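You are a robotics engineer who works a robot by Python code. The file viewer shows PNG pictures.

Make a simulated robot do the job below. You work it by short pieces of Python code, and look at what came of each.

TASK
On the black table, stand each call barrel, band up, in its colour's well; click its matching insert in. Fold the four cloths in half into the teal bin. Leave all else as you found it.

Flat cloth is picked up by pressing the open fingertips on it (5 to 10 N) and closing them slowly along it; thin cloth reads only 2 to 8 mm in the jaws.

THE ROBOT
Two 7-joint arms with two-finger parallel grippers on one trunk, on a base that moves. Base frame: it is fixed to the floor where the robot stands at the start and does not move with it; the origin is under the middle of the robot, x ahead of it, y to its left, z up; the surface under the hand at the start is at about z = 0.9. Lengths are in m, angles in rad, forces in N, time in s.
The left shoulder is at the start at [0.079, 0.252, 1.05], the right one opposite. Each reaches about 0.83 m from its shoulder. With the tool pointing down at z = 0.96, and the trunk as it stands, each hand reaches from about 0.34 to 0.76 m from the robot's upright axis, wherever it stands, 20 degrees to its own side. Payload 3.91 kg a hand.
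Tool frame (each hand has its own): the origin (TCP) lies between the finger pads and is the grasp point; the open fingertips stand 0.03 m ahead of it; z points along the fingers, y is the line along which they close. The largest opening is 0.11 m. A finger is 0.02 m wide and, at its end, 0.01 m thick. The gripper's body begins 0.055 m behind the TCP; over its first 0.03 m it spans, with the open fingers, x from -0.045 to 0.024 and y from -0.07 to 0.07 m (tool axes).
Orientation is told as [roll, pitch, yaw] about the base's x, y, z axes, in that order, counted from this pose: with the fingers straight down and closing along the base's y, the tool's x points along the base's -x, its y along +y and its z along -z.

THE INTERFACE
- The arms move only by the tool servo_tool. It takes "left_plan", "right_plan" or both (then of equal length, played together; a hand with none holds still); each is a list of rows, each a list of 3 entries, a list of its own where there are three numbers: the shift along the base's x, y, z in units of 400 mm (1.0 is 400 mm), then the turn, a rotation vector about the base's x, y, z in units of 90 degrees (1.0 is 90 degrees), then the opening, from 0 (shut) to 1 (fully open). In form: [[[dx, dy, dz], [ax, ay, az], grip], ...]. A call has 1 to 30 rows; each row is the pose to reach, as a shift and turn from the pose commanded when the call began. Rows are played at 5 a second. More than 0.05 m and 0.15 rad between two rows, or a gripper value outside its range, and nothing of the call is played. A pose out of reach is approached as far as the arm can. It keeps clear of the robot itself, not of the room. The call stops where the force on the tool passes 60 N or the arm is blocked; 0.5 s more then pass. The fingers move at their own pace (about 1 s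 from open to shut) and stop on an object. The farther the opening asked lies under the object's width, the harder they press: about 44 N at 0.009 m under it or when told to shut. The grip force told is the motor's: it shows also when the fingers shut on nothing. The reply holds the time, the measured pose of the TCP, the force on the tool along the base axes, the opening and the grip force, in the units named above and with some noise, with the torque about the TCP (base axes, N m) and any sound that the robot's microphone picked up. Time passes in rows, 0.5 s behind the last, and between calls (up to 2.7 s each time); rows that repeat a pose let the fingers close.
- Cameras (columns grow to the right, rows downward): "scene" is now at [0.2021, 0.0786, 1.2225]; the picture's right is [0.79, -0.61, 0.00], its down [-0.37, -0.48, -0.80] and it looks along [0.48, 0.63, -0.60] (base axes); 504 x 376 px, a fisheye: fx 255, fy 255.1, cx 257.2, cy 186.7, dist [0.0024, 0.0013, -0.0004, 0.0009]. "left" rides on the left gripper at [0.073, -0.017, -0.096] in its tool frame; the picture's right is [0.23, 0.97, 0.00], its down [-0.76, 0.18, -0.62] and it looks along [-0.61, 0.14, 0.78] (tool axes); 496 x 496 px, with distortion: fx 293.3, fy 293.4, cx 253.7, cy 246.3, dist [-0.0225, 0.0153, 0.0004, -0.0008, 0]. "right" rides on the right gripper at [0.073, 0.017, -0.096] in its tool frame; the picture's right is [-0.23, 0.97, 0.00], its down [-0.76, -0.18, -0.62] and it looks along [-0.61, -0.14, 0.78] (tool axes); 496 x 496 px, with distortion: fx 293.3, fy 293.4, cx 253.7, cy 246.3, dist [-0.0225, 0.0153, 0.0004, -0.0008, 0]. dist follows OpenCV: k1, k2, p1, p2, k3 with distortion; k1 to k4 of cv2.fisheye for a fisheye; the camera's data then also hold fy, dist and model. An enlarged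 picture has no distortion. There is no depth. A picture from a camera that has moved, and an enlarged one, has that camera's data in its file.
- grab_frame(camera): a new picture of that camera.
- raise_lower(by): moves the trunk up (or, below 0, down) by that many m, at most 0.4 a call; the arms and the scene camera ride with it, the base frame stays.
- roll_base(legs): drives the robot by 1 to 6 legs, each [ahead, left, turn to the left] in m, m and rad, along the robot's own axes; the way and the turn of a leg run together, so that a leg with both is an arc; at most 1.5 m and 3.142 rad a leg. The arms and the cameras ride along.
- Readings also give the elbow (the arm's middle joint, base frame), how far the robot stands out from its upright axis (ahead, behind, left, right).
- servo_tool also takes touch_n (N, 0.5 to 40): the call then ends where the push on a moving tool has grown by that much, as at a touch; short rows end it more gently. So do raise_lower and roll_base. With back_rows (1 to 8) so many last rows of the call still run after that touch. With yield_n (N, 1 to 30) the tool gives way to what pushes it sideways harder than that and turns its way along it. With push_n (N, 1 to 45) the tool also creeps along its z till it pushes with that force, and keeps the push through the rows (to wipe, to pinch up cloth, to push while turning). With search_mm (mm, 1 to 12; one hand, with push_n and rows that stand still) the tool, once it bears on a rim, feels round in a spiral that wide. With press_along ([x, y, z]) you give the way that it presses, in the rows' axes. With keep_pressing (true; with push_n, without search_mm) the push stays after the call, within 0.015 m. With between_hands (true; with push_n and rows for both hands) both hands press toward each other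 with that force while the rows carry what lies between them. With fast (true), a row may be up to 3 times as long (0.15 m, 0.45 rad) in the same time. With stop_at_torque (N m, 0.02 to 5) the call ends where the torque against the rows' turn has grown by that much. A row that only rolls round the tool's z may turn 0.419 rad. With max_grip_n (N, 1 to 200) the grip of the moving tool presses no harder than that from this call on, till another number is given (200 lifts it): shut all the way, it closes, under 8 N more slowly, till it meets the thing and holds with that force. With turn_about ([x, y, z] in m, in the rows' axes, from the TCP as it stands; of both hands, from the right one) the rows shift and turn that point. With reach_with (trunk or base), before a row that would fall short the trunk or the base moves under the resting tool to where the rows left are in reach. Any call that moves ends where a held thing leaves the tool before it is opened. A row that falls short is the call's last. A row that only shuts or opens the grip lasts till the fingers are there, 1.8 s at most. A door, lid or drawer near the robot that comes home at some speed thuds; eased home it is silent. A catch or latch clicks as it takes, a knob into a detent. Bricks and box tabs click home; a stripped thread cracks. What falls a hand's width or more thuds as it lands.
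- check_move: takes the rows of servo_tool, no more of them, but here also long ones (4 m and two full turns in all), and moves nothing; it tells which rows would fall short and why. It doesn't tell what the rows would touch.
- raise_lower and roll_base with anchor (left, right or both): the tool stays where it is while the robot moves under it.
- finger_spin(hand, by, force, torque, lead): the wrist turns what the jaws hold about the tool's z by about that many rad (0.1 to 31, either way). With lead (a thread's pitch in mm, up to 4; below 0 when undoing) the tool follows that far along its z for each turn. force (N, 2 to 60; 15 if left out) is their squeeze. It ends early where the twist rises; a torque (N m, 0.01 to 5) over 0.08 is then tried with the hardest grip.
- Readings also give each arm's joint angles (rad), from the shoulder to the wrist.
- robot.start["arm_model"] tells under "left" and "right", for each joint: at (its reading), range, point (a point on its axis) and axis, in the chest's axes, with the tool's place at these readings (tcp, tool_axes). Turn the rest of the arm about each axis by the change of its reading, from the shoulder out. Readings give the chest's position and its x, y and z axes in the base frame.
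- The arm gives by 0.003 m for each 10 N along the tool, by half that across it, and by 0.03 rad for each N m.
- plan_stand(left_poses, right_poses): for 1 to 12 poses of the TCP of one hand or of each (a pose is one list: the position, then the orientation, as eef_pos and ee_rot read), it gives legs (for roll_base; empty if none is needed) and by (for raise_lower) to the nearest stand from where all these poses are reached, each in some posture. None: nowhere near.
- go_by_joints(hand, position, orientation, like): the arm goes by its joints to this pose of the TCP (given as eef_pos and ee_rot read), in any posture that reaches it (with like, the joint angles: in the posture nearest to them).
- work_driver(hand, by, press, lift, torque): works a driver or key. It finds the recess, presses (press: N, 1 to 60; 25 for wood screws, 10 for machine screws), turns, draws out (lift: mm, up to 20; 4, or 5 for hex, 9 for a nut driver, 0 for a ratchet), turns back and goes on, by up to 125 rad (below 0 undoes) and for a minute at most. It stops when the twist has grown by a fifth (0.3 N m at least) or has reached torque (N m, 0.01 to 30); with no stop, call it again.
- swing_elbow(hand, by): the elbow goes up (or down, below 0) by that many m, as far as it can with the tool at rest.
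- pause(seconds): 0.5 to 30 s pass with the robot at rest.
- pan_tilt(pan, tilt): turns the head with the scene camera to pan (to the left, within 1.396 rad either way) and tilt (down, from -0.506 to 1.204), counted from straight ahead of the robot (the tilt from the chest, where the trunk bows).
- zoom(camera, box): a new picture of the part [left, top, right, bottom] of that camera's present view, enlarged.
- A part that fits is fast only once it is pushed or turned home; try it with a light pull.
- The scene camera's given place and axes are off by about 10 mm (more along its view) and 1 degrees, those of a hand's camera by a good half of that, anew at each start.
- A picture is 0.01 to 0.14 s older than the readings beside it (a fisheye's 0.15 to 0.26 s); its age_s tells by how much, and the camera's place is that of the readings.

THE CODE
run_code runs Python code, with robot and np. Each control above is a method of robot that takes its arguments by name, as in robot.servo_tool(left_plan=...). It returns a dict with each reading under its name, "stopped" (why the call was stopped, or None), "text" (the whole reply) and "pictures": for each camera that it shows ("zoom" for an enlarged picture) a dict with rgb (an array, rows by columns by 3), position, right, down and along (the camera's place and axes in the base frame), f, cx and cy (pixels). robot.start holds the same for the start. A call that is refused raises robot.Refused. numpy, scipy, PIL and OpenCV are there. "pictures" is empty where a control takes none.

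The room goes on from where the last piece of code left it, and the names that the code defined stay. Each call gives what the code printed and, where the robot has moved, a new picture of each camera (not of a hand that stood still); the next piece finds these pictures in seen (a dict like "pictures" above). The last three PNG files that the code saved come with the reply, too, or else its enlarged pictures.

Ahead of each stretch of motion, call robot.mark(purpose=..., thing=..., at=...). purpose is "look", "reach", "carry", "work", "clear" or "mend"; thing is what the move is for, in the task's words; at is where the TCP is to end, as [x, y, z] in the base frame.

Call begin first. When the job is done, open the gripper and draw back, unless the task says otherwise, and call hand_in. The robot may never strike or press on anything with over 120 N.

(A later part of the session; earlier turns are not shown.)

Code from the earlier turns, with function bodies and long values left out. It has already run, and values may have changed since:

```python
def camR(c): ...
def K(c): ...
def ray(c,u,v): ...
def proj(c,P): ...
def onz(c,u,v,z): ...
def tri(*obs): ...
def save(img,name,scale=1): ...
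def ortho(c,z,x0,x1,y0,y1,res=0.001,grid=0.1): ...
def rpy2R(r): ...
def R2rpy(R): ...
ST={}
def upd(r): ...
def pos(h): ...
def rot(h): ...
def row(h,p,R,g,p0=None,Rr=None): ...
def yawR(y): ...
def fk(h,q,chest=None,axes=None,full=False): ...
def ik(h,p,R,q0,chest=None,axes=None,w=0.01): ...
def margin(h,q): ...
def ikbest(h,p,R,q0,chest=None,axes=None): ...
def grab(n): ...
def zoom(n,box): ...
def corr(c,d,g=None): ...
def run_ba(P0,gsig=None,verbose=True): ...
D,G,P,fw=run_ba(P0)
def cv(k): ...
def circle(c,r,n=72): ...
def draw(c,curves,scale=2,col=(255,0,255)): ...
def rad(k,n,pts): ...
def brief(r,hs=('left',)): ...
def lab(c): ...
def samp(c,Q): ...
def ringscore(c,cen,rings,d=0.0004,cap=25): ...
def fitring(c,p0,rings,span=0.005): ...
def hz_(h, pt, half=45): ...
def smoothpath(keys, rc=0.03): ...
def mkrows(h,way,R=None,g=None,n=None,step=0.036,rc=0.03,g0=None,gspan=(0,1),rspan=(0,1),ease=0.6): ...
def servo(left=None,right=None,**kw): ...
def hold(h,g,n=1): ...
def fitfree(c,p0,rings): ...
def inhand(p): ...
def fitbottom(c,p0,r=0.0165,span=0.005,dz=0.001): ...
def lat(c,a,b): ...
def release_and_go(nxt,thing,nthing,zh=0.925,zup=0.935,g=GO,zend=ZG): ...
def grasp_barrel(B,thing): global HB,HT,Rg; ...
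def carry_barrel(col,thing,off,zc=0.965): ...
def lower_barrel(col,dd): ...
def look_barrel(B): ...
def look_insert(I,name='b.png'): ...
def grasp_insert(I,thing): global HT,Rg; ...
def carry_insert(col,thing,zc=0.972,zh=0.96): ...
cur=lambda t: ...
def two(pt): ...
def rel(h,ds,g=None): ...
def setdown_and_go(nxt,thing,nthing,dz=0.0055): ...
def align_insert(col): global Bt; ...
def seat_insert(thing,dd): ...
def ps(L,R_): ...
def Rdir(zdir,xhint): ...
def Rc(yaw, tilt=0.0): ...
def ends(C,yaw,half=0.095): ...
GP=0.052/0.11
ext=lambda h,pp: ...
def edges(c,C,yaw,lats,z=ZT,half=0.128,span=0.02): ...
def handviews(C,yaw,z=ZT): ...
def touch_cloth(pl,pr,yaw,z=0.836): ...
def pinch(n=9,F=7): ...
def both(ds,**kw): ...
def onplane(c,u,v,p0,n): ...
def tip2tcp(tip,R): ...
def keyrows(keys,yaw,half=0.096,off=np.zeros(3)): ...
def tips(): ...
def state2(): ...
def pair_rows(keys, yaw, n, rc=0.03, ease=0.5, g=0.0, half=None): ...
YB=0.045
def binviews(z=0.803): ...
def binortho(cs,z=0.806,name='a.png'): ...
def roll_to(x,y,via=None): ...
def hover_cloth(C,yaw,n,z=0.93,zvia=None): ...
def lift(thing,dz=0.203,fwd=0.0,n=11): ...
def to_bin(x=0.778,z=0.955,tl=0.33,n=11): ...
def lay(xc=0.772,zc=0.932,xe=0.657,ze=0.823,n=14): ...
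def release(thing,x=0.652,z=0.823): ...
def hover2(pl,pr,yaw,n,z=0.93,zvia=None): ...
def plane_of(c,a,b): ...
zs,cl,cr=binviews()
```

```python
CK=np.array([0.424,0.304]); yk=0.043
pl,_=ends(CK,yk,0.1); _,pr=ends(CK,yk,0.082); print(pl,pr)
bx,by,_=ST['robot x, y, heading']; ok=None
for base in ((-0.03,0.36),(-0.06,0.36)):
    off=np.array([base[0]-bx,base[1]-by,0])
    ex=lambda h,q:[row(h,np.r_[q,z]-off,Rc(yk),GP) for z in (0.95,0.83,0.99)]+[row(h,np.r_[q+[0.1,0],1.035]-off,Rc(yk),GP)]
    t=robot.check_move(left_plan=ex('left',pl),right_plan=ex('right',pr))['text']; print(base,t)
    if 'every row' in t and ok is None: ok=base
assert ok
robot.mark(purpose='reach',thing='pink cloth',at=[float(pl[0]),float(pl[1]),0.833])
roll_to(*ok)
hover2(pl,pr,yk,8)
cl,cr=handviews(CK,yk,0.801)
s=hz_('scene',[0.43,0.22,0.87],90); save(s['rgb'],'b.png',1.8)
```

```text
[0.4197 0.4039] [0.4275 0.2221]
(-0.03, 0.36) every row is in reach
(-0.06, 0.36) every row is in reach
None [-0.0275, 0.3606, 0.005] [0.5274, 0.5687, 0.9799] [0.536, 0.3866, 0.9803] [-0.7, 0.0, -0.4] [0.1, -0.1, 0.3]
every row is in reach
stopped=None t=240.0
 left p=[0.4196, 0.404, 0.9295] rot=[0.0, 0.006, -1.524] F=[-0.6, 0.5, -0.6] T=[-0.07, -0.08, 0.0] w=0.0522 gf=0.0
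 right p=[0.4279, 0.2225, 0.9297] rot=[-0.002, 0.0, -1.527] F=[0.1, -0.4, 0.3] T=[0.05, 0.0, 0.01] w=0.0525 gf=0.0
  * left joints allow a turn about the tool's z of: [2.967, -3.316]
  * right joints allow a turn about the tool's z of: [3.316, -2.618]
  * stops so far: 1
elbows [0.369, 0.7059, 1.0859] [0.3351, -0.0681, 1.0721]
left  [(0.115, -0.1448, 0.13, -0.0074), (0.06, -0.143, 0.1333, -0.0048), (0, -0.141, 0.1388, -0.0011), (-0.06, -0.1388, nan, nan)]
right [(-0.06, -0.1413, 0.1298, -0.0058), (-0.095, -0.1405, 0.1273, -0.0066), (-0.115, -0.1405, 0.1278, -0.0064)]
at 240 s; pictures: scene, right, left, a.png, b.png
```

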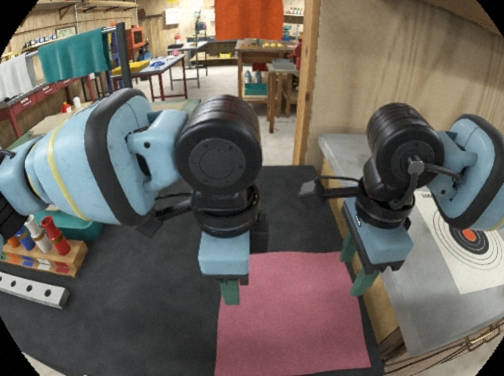

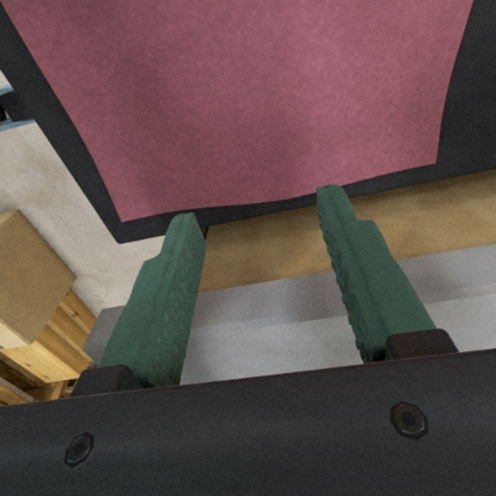

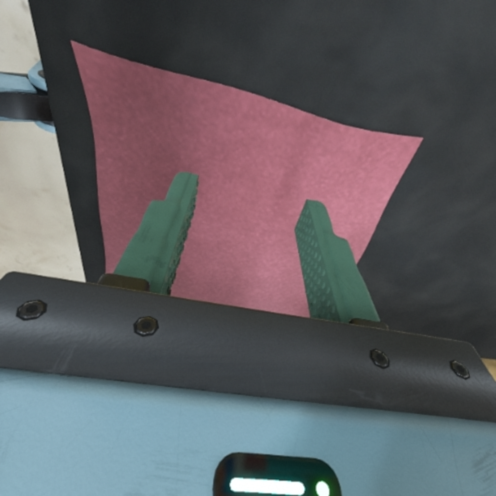

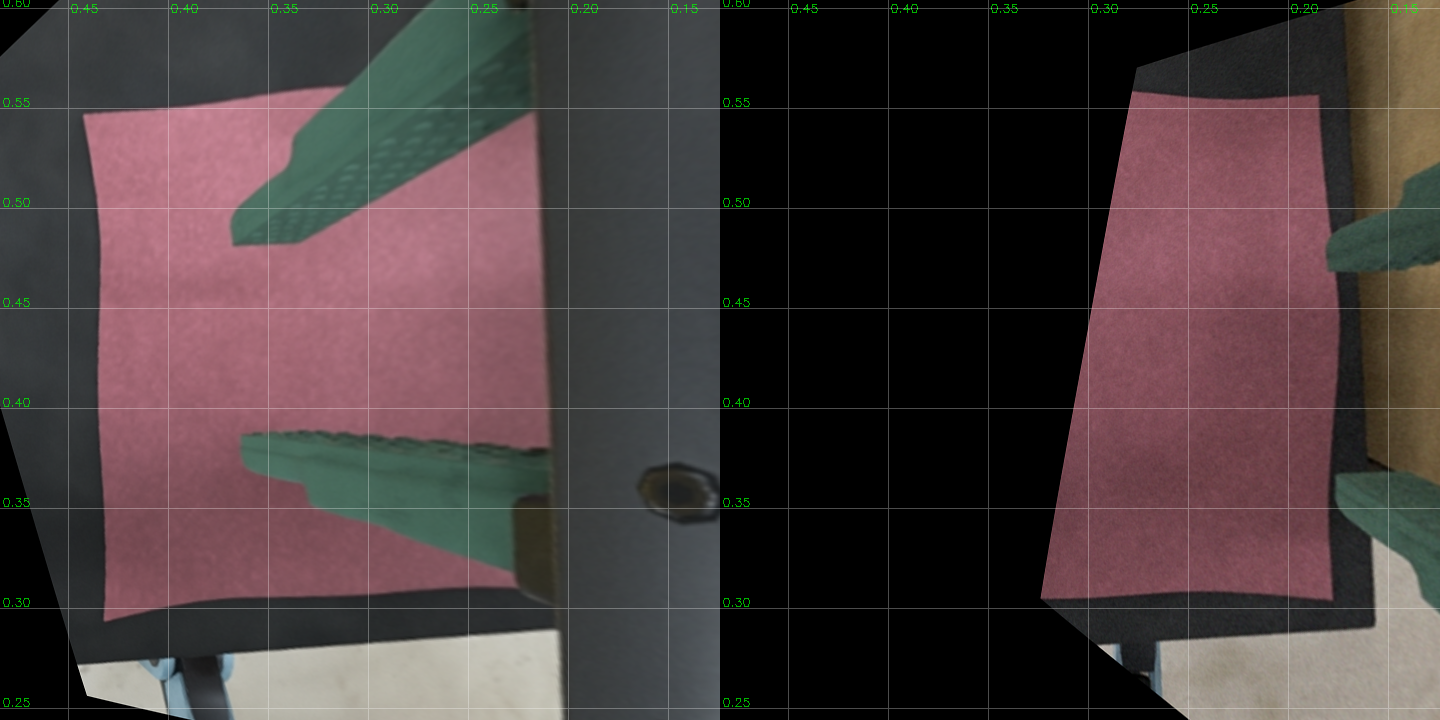

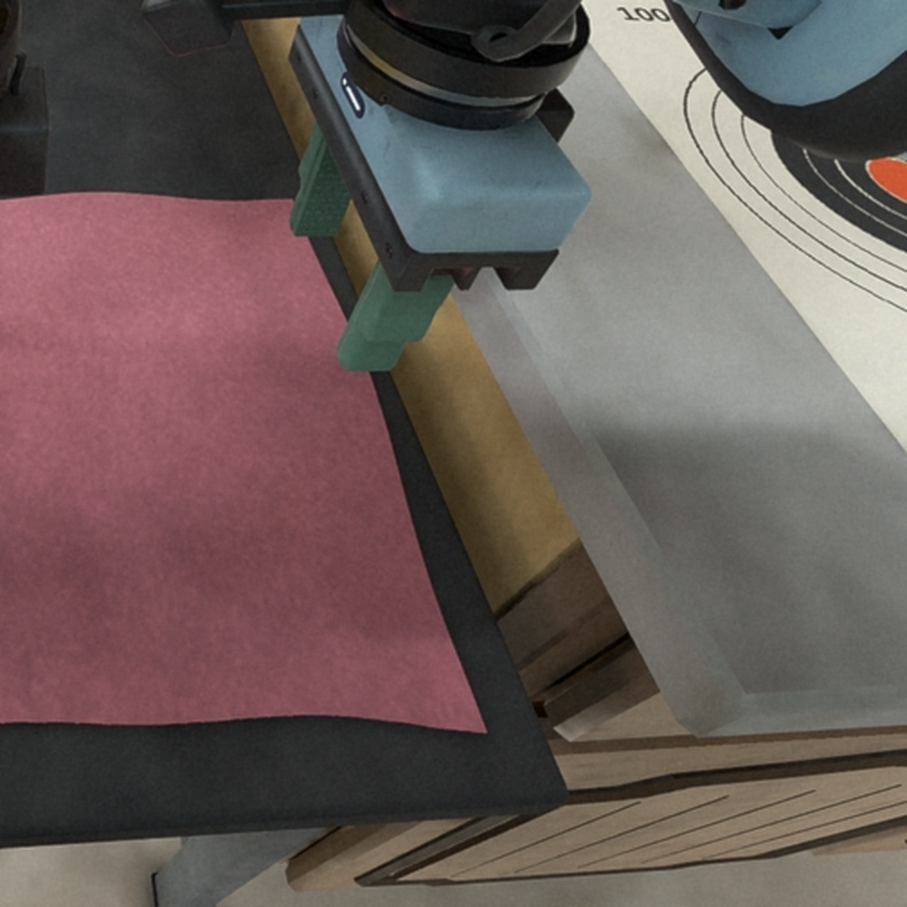

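```python
pl=np.array([0.4238,0.401]); pr=np.array([0.432,0.2205])
touch_cloth(pl,pr,yk,z=0.839); print(ST['right_elbow'])
assert ST['left_force'][2]>4 and ST['right_force'][2]>4 and pos('right')[2]<0.838
r=pinch(n=8)
s=hz_('scene',np.r_[CK,0.82],95); save(s['rgb'],'a.png',2)
```

```text
stopped=None t=241.4
 left p=[0.4242, 0.4017, 0.8385] rot=[0.0, -0.002, -1.532] F=[-0.4, 0.4, -0.2] T=[-0.05, -0.06, 0.01] w=0.0522 gf=0.1
 right p=[0.4325, 0.2205, 0.839] rot=[-0.002, 0.0, -1.527] F=[-0.1, -0.1, 0.4] T=[0.01, -0.02, 0.01] w=0.0525 gf=0.1
  * left joints allow a turn about the tool's z of: [2.967, -2.967]
  * right joints allow a turn about the tool's z of: [3.316, -2.618]
  * stops so far: 1
stopped=None t=242.9
 left p=[0.4242, 0.4016, 0.8337] rot=[0.004, -0.005, -1.533] F=[-0.1, 1.1, 6.4] T=[0.08, 0.03, -0.01] w=0.0522 gf=0.0
 right p=[0.4322, 0.2208, 0.8331] rot=[0.005, 0.0, -1.527] F=[-0.9, -1.4, 8.1] T=[-0.01, -0.09, -0.02] w=0.0522 gf=0.0
  * left_mean force: [-0.52, 0.69, 4.29]
  * right_mean force: [-0.28, -0.79, 4.11]
  * left joints allow a turn about the tool's z of: [2.967, -2.967]
  * right joints allow a turn about the tool's z of: [3.316, -2.618]
  * stops so far: 1
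[0.332, -0.0722, 1.024]
stopped=None t=251.3
 left p=[0.4246, 0.4011, 0.8337] rot=[0.003, -0.014, -1.532] F=[1.6, -0.7, 6.9] T=[-0.03, -0.14, 0.01] w=0.0021 gf=37.0
 right p=[0.4316, 0.2211, 0.8331] rot=[0.004, 0.002, -1.529] F=[-0.4, -1.0, 6.9] T=[-0.01, 0.01, -0.01] w=0.0024 gf=12.7
  * left_mean force: [0.81, -0.38, 6.89]
  * right_mean force: [-0.09, -0.7, 6.94]
  * left joints allow a turn about the tool's z of: [2.967, -2.967]
  * right joints allow a turn about the tool's z of: [3.316, -2.618]
  * stops so far: 1
at 251 s; pictures: scene, right, left, a.png
```

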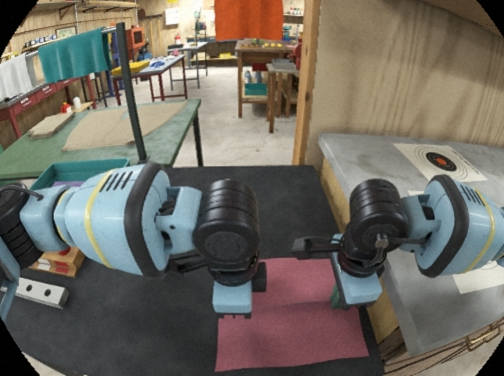

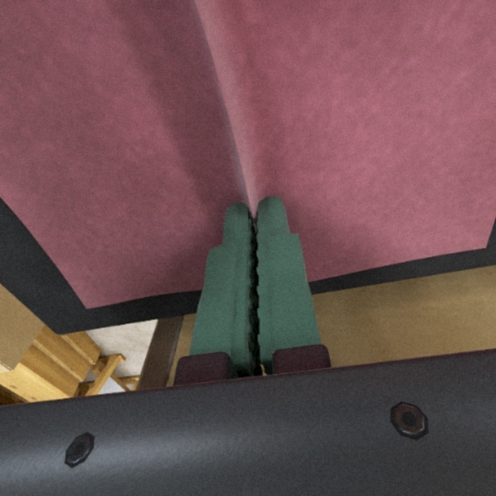

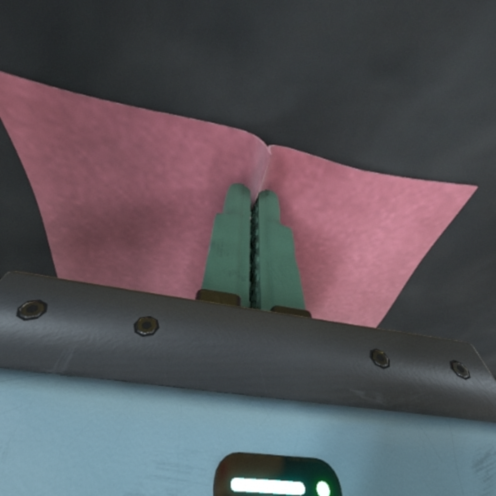

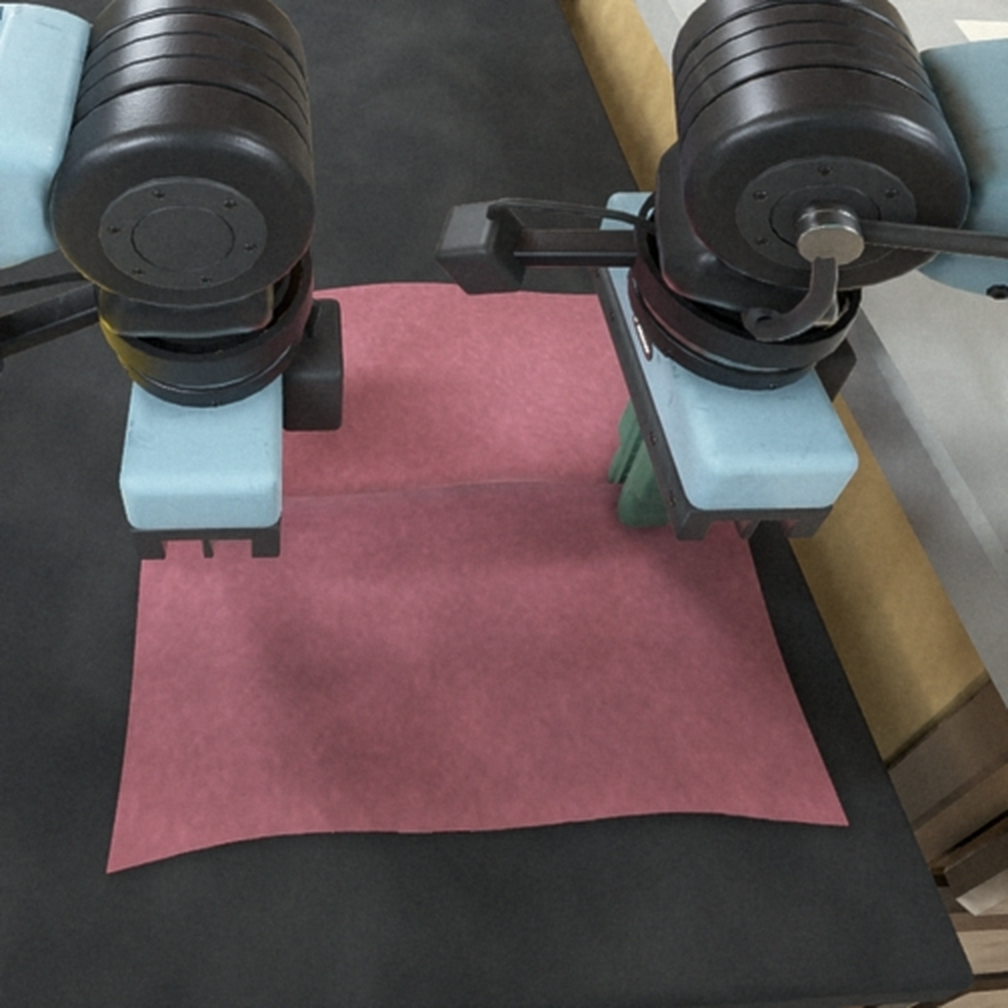

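```python
p=pos('left'); robot.mark(purpose='work',thing='pink cloth',at=[float(p[0]+0.14),float(p[1]+0.04),1.035])
pts,_=smoothpath([[0,0,0],[0,0,0.175],[0.14,0.04,0.204]],0.05); s_=np.r_[0,np.cumsum(np.linalg.norm(np.diff(pts,axis=0),axis=1))]
t=np.arange(1,17)/16; u=0.4*t+0.6*(3*t*t-2*t**3)
Q=np.array([[np.interp(a*s_[-1],s_,pts[:,j]) for j in range(3)] for a in u]); e=np.clip(u*5,0,1)
L=rel('left',[q+[0,-0.001*c,0] for q,c in zip(Q,e)]); Rr=rel('right',[q+[0,0.001*c,0] for q,c in zip(Q,e)])
c=robot.check_move(left_plan=L,right_plan=Rr)['text']; print(c); assert 'every row' in c
r=servo(L,Rr); brief(r,('left','right'))
m=state2()[0]; s=hz_('scene',m-[0,0,0.06],100); save(s['rgb'],'a.png',1.6); print(state2())
```

```text
every row is in reach
stopped=None t=254.9
 left p=[0.5639, 0.4411, 1.0327] rot=[0.0, -0.004, -1.534] F=[-0.5, -0.2, -0.5] T=[0.02, -0.07, -0.01] w=0.0021 gf=37.2
 right p=[0.5722, 0.2615, 1.0331] rot=[-0.003, 0.002, -1.527] F=[0.0, -0.1, -0.1] T=[0.03, -0.01, 0.0] w=0.0024 gf=12.9
  * left joints allow a turn about the tool's z of: [2.443, -3.665]
  * right joints allow a turn about the tool's z of: [4.014, -2.269]
  * stops so far: 1
(array([0.568 , 0.3513, 1.0029]), np.float64(0.04568693777955526), np.float64(-0.0015158859899773746), np.float64(0.08980574919984094))
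at 255 s; pictures: scene, right, left, a.png
```

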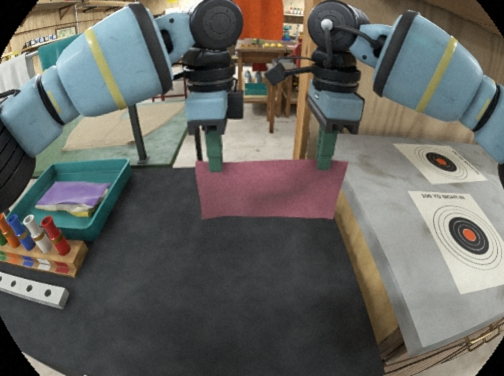

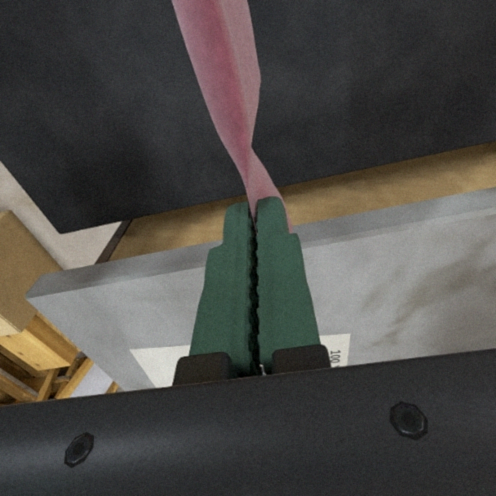

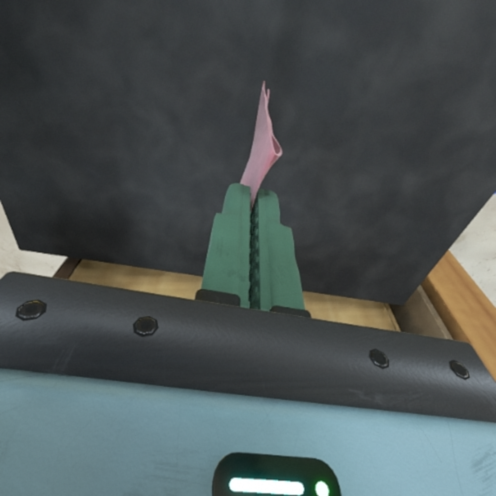

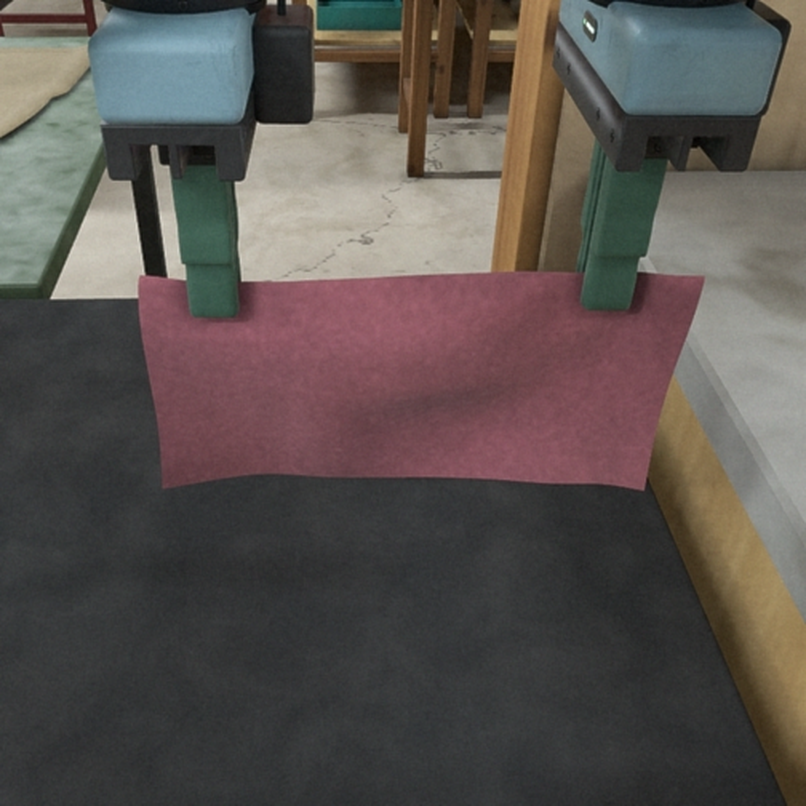

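```python
robot.mark(purpose='carry',thing='pink cloth',at=[0.64,1.026,0.865])
roll_to(0.074,0.825)
yb=0.935
to_bin(x=0.773,z=0.96,n=10)
zs,cl,cr=binviews(); binortho((cl,zs,cr),z=0.816,name='b.png')
```

```text
None [0.0753, 0.8252, 0.009] [0.6653, 0.9023, 1.033] [0.6736, 0.7232, 1.0331] [-0.6, 0.0, -0.6] [-0.1, -0.2, -0.3]
every row is in reach
stopped=None t=262.1
 left p=[0.759, 1.0252, 0.9878] rot=[0.328, 0.002, -1.525] F=[-0.3, 0.1, -0.5] T=[-0.03, -0.02, 0.0] w=0.0021 gf=36.8
 right p=[0.7672, 0.8461, 0.9884] rot=[0.332, 0.0, -1.529] F=[-0.1, 0.0, 0.4] T=[0.0, 0.03, 0.0] w=0.0024 gf=12.7
  * left joints allow a turn about the tool's z of: [2.094, -3.84]
  * right joints allow a turn about the tool's z of: [3.84, -2.094]
  * stops so far: 1
(array([0.7728, 0.9361, 0.9597]), np.float64(0.0463849758962014), np.float64(0.3299980609570029), np.float64(0.08969178115077538))
at 262 s; pictures: scene, right, left, a.png, b.png
```

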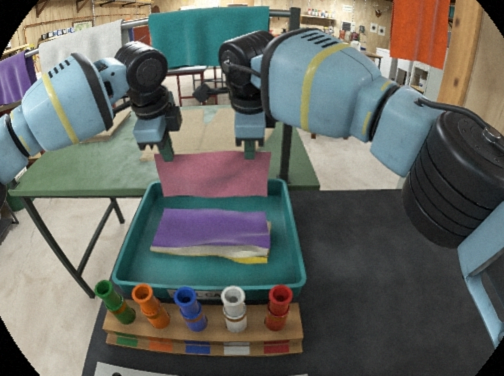

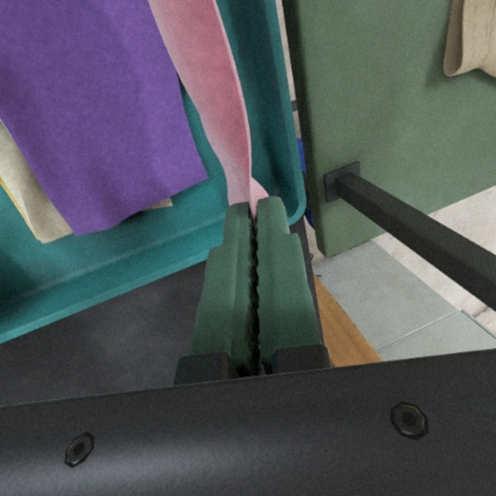

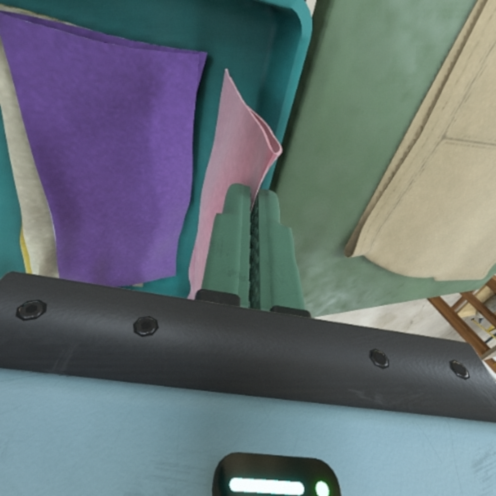

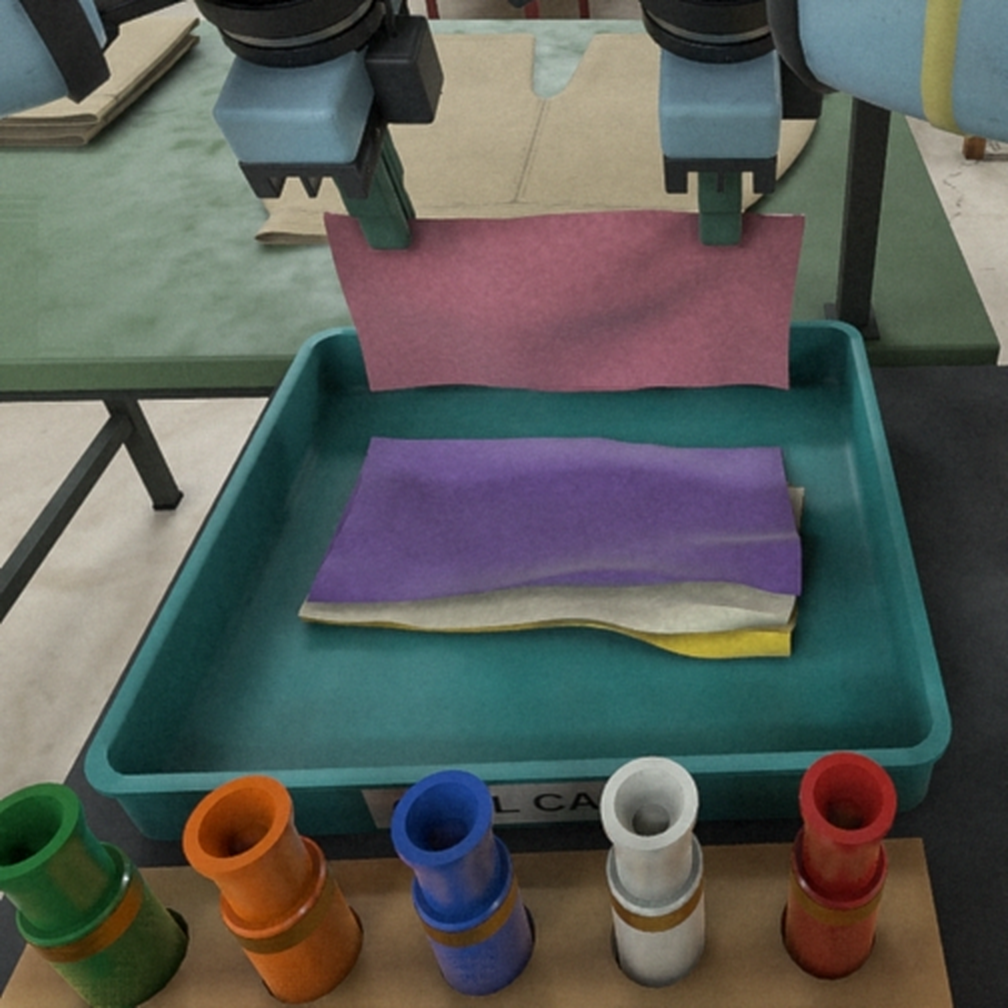

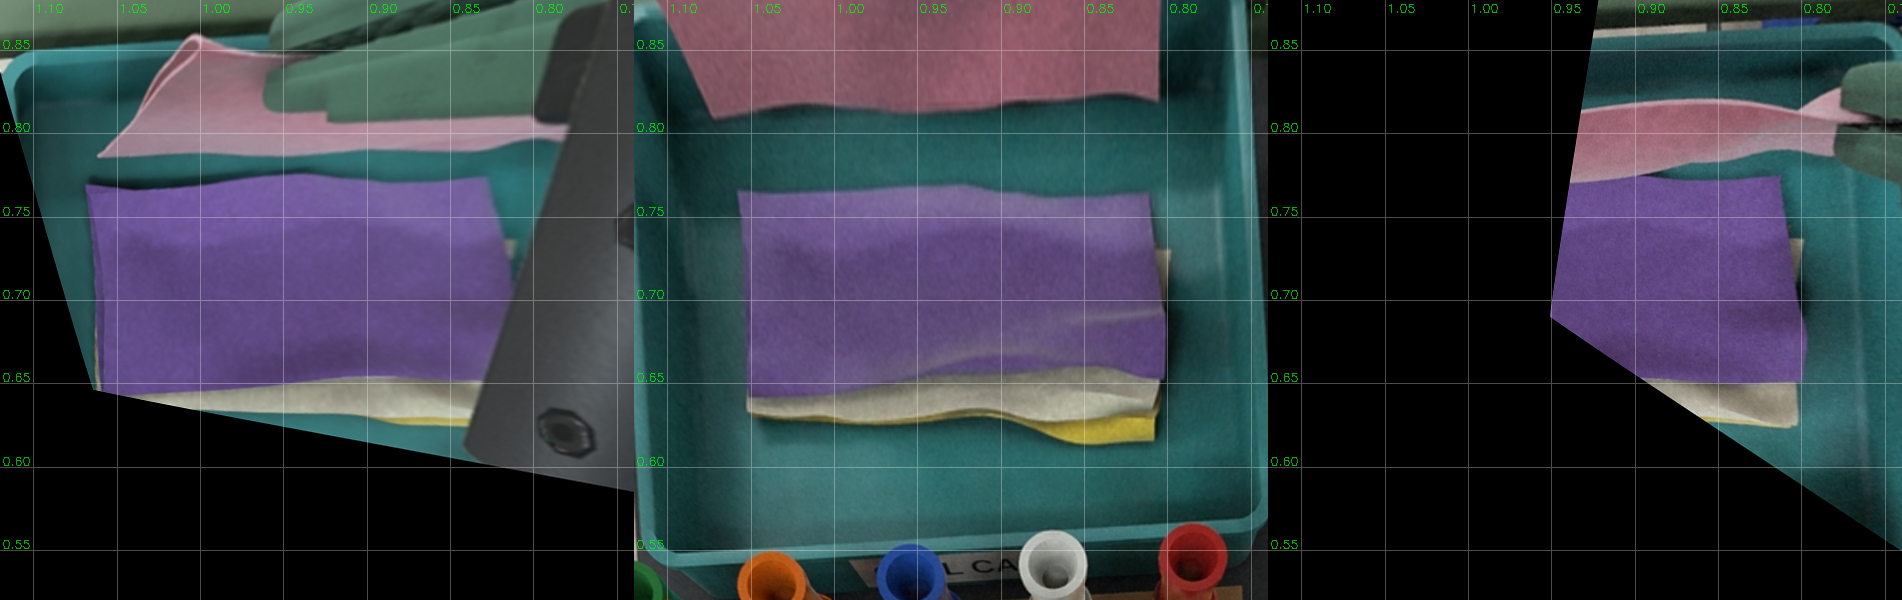

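```python
lay(xc=0.773,zc=0.93,xe=0.662,ze=0.836,n=13)
```

```text
every row is in reach
stopped=None t=265.6
 left p=[0.6455, 1.0236, 0.8638] rot=[0.44, 0.0, -1.522] F=[0.0, 0.0, -0.3] T=[-0.03, 0.02, 0.01] w=0.0021 gf=36.5
 right p=[0.653, 0.8444, 0.8626] rot=[0.433, -0.003, -1.524] F=[0.0, 0.0, 0.4] T=[0.0, 0.04, 0.01] w=0.0024 gf=13.0
  * left joints allow a turn about the tool's z of: [2.793, -3.84]
  * right joints allow a turn about the tool's z of: [3.665, -2.793]
  * stops so far: 1
(array([0.6619, 0.9346, 0.836 ]), np.float64(0.04077096639879771), np.float64(0.4364944250738196), np.float64(0.089732586711437))
at 266 s; pictures: scene, right, left, b.png, a.png
```

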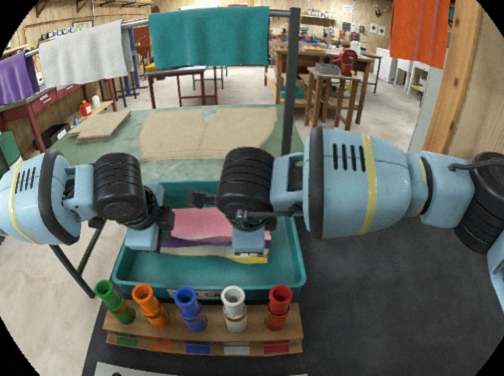

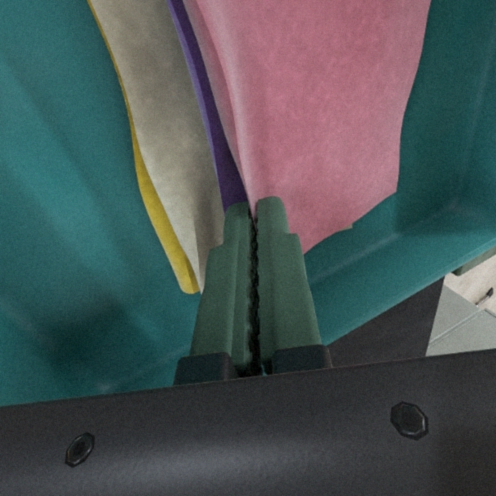

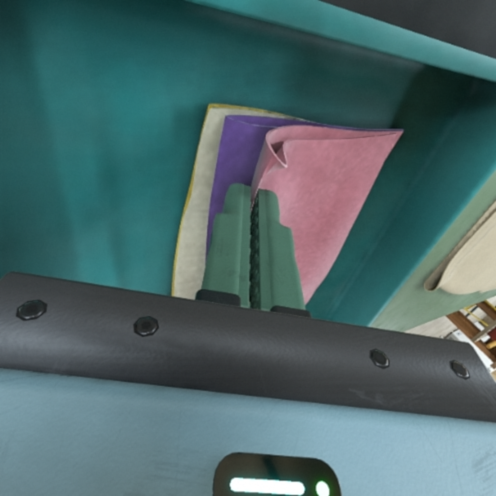

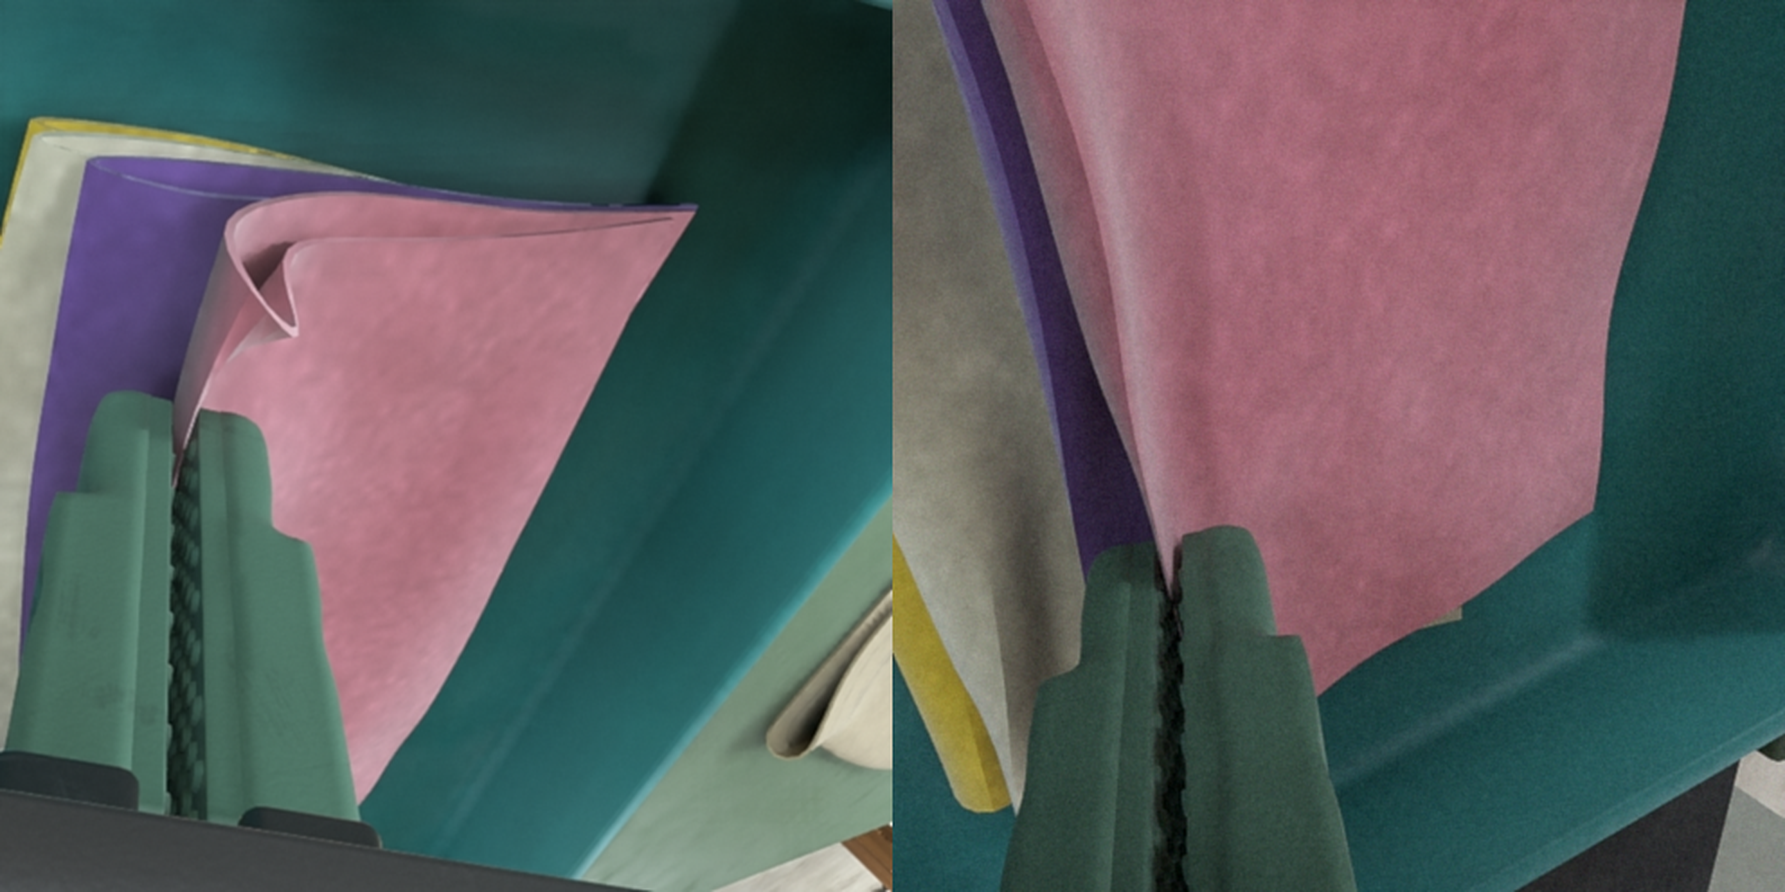

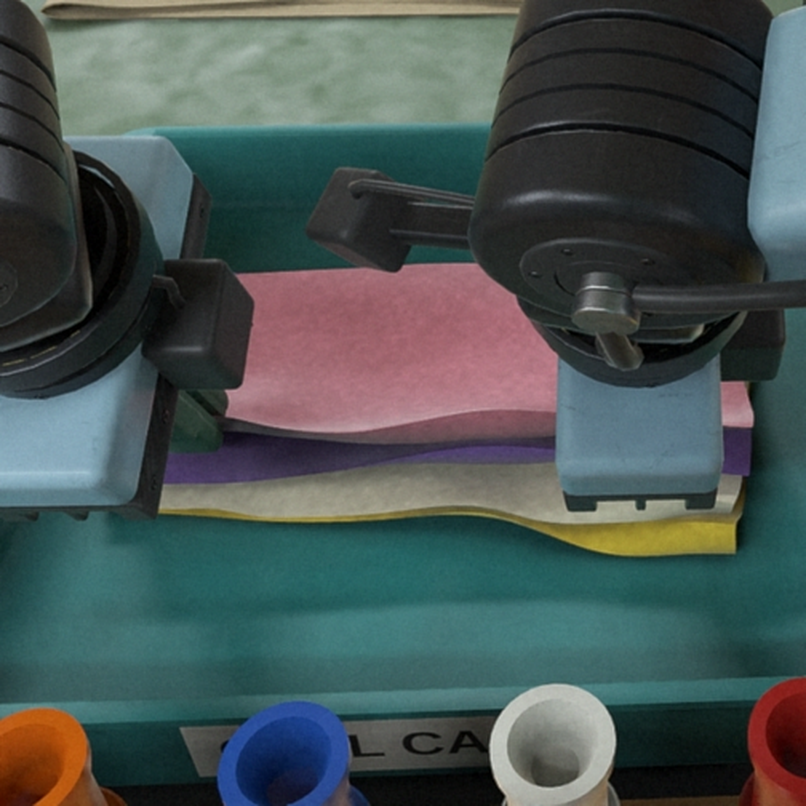

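```python
def tiprows(keysL,keysR,g):
    out=[]
    for h,keys in (('left',keysL),('right',keysR)):
        out.append([row(h,tip2tcp(k[:3],Rc(YB,k[3])),Rc(YB,k[3]),g) for k in keys])
    return out
a,b=tips(); print(a,b)
def interp(p,t0,q,t1,n): return [list(np.array(p)+(np.array(q)-p)*i/n)+[t0+(t1-t0)*i/n] for i in range(1,n+1)]
A=np.array([a[0]-0.012,a[1],0.827]); B=np.array([b[0]-0.011,b[1],0.834])
r=servo(*tiprows(interp(a,0.437,A,0.47,3),interp(b,0.437,B,0.47,3),0.0)); brief(r,('left','right'))
zl=corr(zoom('left',[200,70,460,330]),D['left']); save(zl['rgb'],'c.png',1.5)
robot.mark(purpose='clear',thing='pink cloth',at=[0.635,1.024,0.98])
r=servo(*tiprows([list(A+[-0.003,0,0.001])+[0.46]],[list(B+[-0.003,0,0.001])+[0.46]],0.2)); brief(r,('left','right'))
m=state2()[0]
L,Rr=pair_rows([(m[0]-0.011,yb,m[2]+0.008,0.39),(m[0]-0.015,yb,m[2]+0.05,0.2),(0.635,yb,0.96,0.0)],YB,9,rc=0.02,ease=0.5,g=0.2)
r=servo(L,Rr); brief(r,('left','right'))
zs=hz_('scene',[0.70,0.93,0.82],70); save(zs['rgb'],'a.png',2)
cl=corr(grab('left'),D['left']); cr=corr(grab('right'),D['right']); binortho((cl,zs,cr),z=0.82,name='b.png')
```

```text
[0.6583 1.0242 0.8367] [0.6656 0.8449 0.8354]
stopped=None t=266.6
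 left p=[0.6326, 1.0233, 0.8537] rot=[0.473, 0.0, -1.531] F=[-0.4, 0.0, -0.2] T=[-0.03, -0.02, 0.01] w=0.0021 gf=37.1
 right p=[0.6418, 0.8446, 0.8611] rot=[0.471, 0.003, -1.522] F=[0.1, 0.1, 0.5] T=[-0.01, 0.06, 0.0] w=0.0024 gf=13.6
  * left joints allow a turn about the tool's z of: [2.967, -3.84]
  * right joints allow a turn about the tool's z of: [3.665, -2.967]
  * stops so far: 1
stopped=None t=267.3
 left p=[0.6298, 1.0244, 0.8548] rot=[0.464, 0.0, -1.522] F=[-0.4, 0.3, -0.4] T=[-0.06, -0.05, -0.01] w=0.022 gf=0.1
 right p=[0.638, 0.8439, 0.8625] rot=[0.462, 0.003, -1.533] F=[0.0, 0.0, 0.2] T=[0.0, 0.0, 0.0] w=0.0224 gf=0.0
  * left joints allow a turn about the tool's z of: [2.793, -3.84]
  * right joints allow a turn about the tool's z of: [3.665, -2.967]
  * stops so far: 1
stopped=None t=269.6
 left p=[0.6308, 1.0253, 0.9901] rot=[-0.005, -0.005, -1.527] F=[-0.4, -0.2, -0.6] T=[0.02, -0.05, -0.01] w=0.022 gf=0.0
 right p=[0.6383, 0.8453, 0.9893] rot=[0.005, -0.002, -1.522] F=[-0.1, -0.1, 0.0] T=[0.02, 0.0, 0.01] w=0.0224 gf=0.1
  * left joints allow a turn about the tool's z of: [2.269, -3.665]
  * right joints allow a turn about the tool's z of: [3.84, -2.443]
  * stops so far: 1
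at 270 s; pictures: scene, right, left, c.png, a.png, b.png
```

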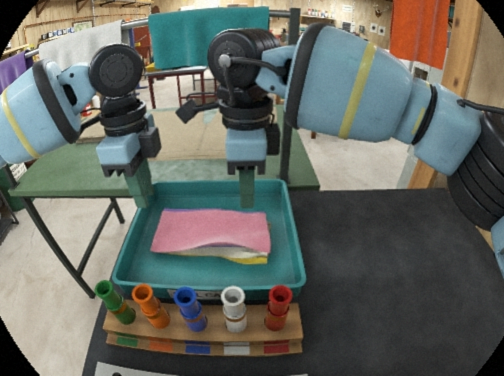

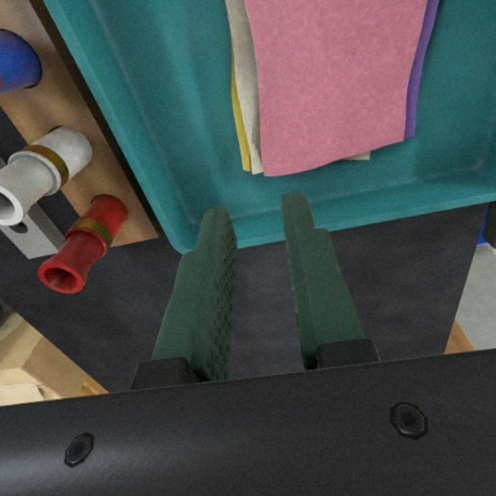

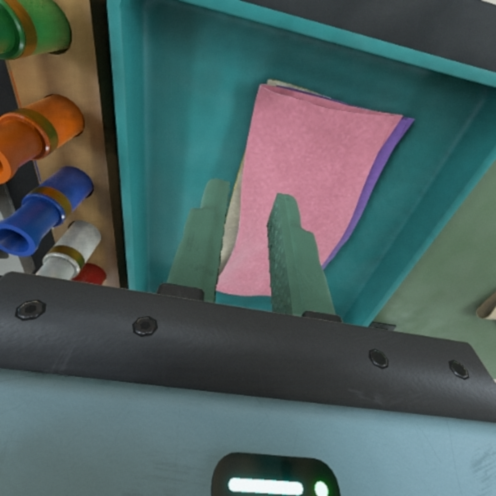

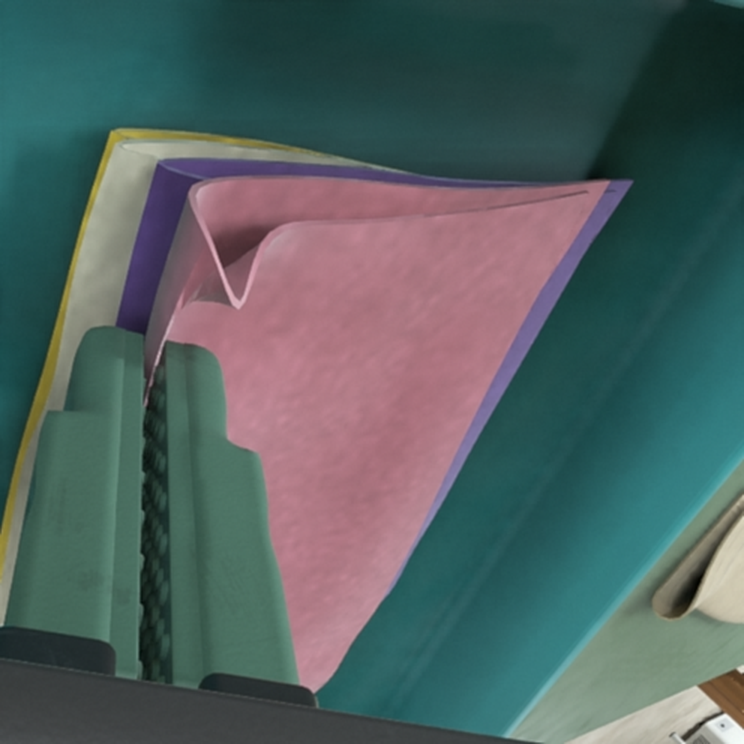

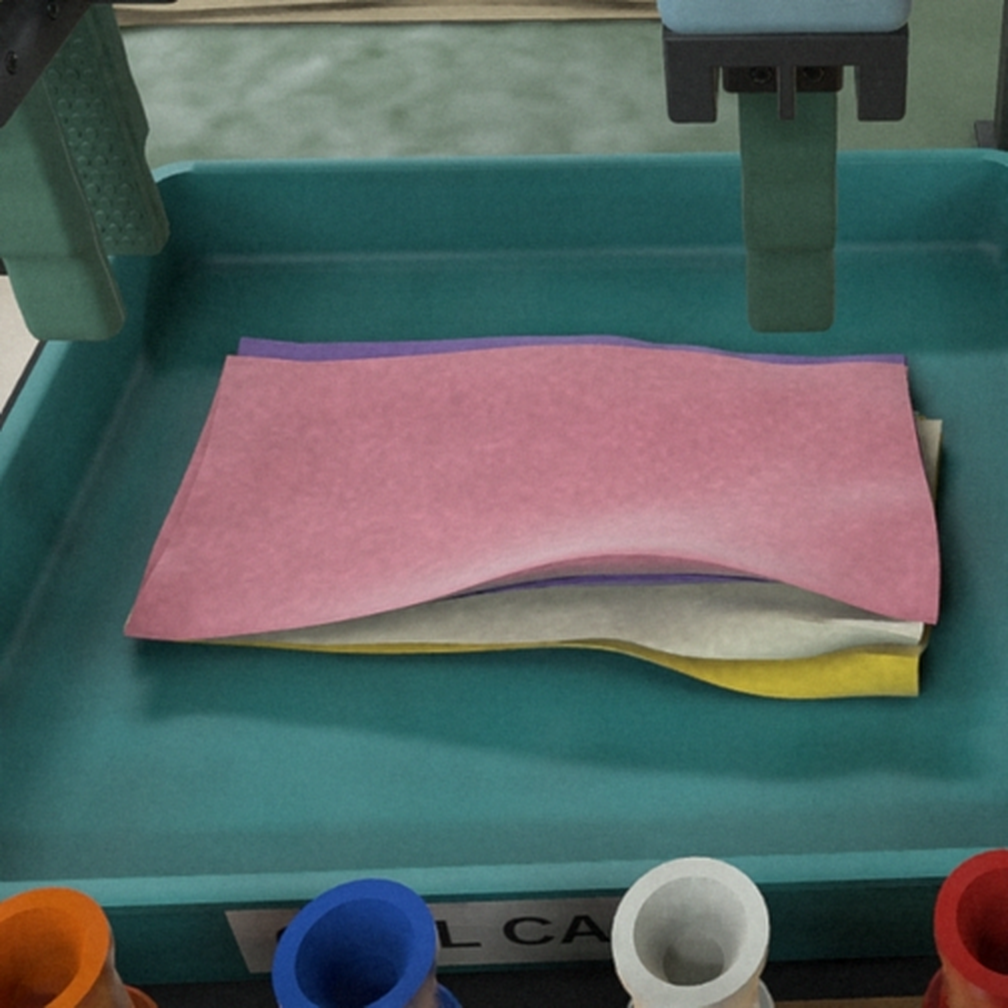

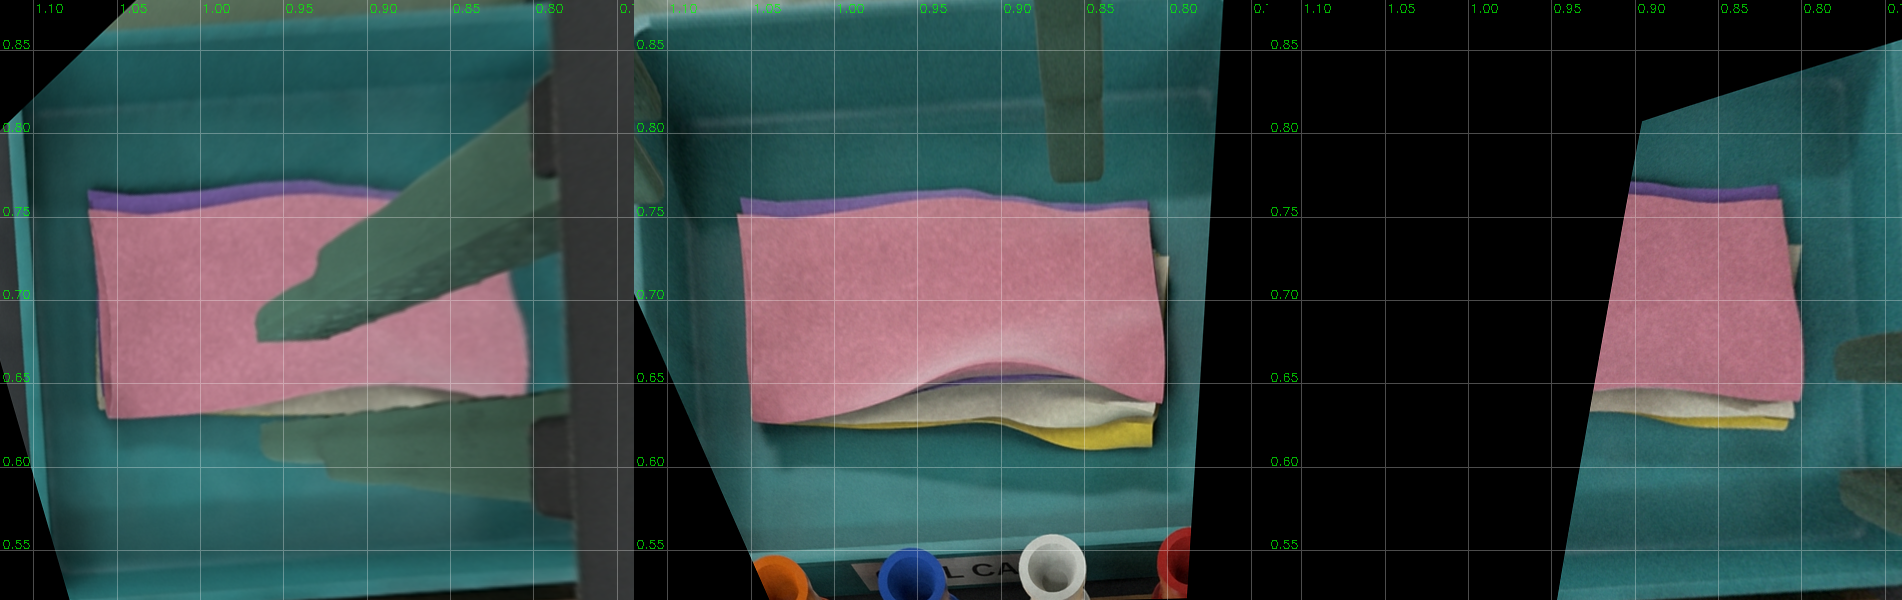

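```python
z1=hz_('scene',[0.65,0.90,0.83],42); z2=hz_('right',[0.65,0.895,0.835],70); z3=hz_('left',[0.69,1.05,0.815],100)
# fold crest: ray from the head camera against the fold's outline seen from above
o,d=ray(zs,622/2,556/2)
for zz in (0.83,0.835,0.84,0.845,0.85):
    p=o+d*(zz-o[2])/d[2]; print(zz,p,proj(z2,p)*2)
save(np.hstack([z1['rgb'][:496],z2['rgb']]),'a.png',2); save(z3['rgb'],'b.png',2)
zc=corr(zoom('scene',[85,265,315,376]),D['scene'])
cur=[circle(np.r_[P['W'+k][:2]+[-0.005,0],0.918],0.0154,24) for k in 'rwbog']
save(zc['rgb'],'c.png',2.5)
```

```text
0.83 [0.6535 0.9008 0.83  ] [[521.6193 301.9299]]
0.835 [0.6492 0.8999 0.835 ] [[480.0361 326.6814]]
0.84 [0.645 0.899 0.84 ] [[437.1668 352.1985]]
0.845 [0.6407 0.8981 0.845 ] [[392.9506 378.5172]]
0.85 [0.6365 0.8972 0.85  ] [[347.3233 405.6759]]
at 270 s; pictures: a.png, b.png, c.png
```

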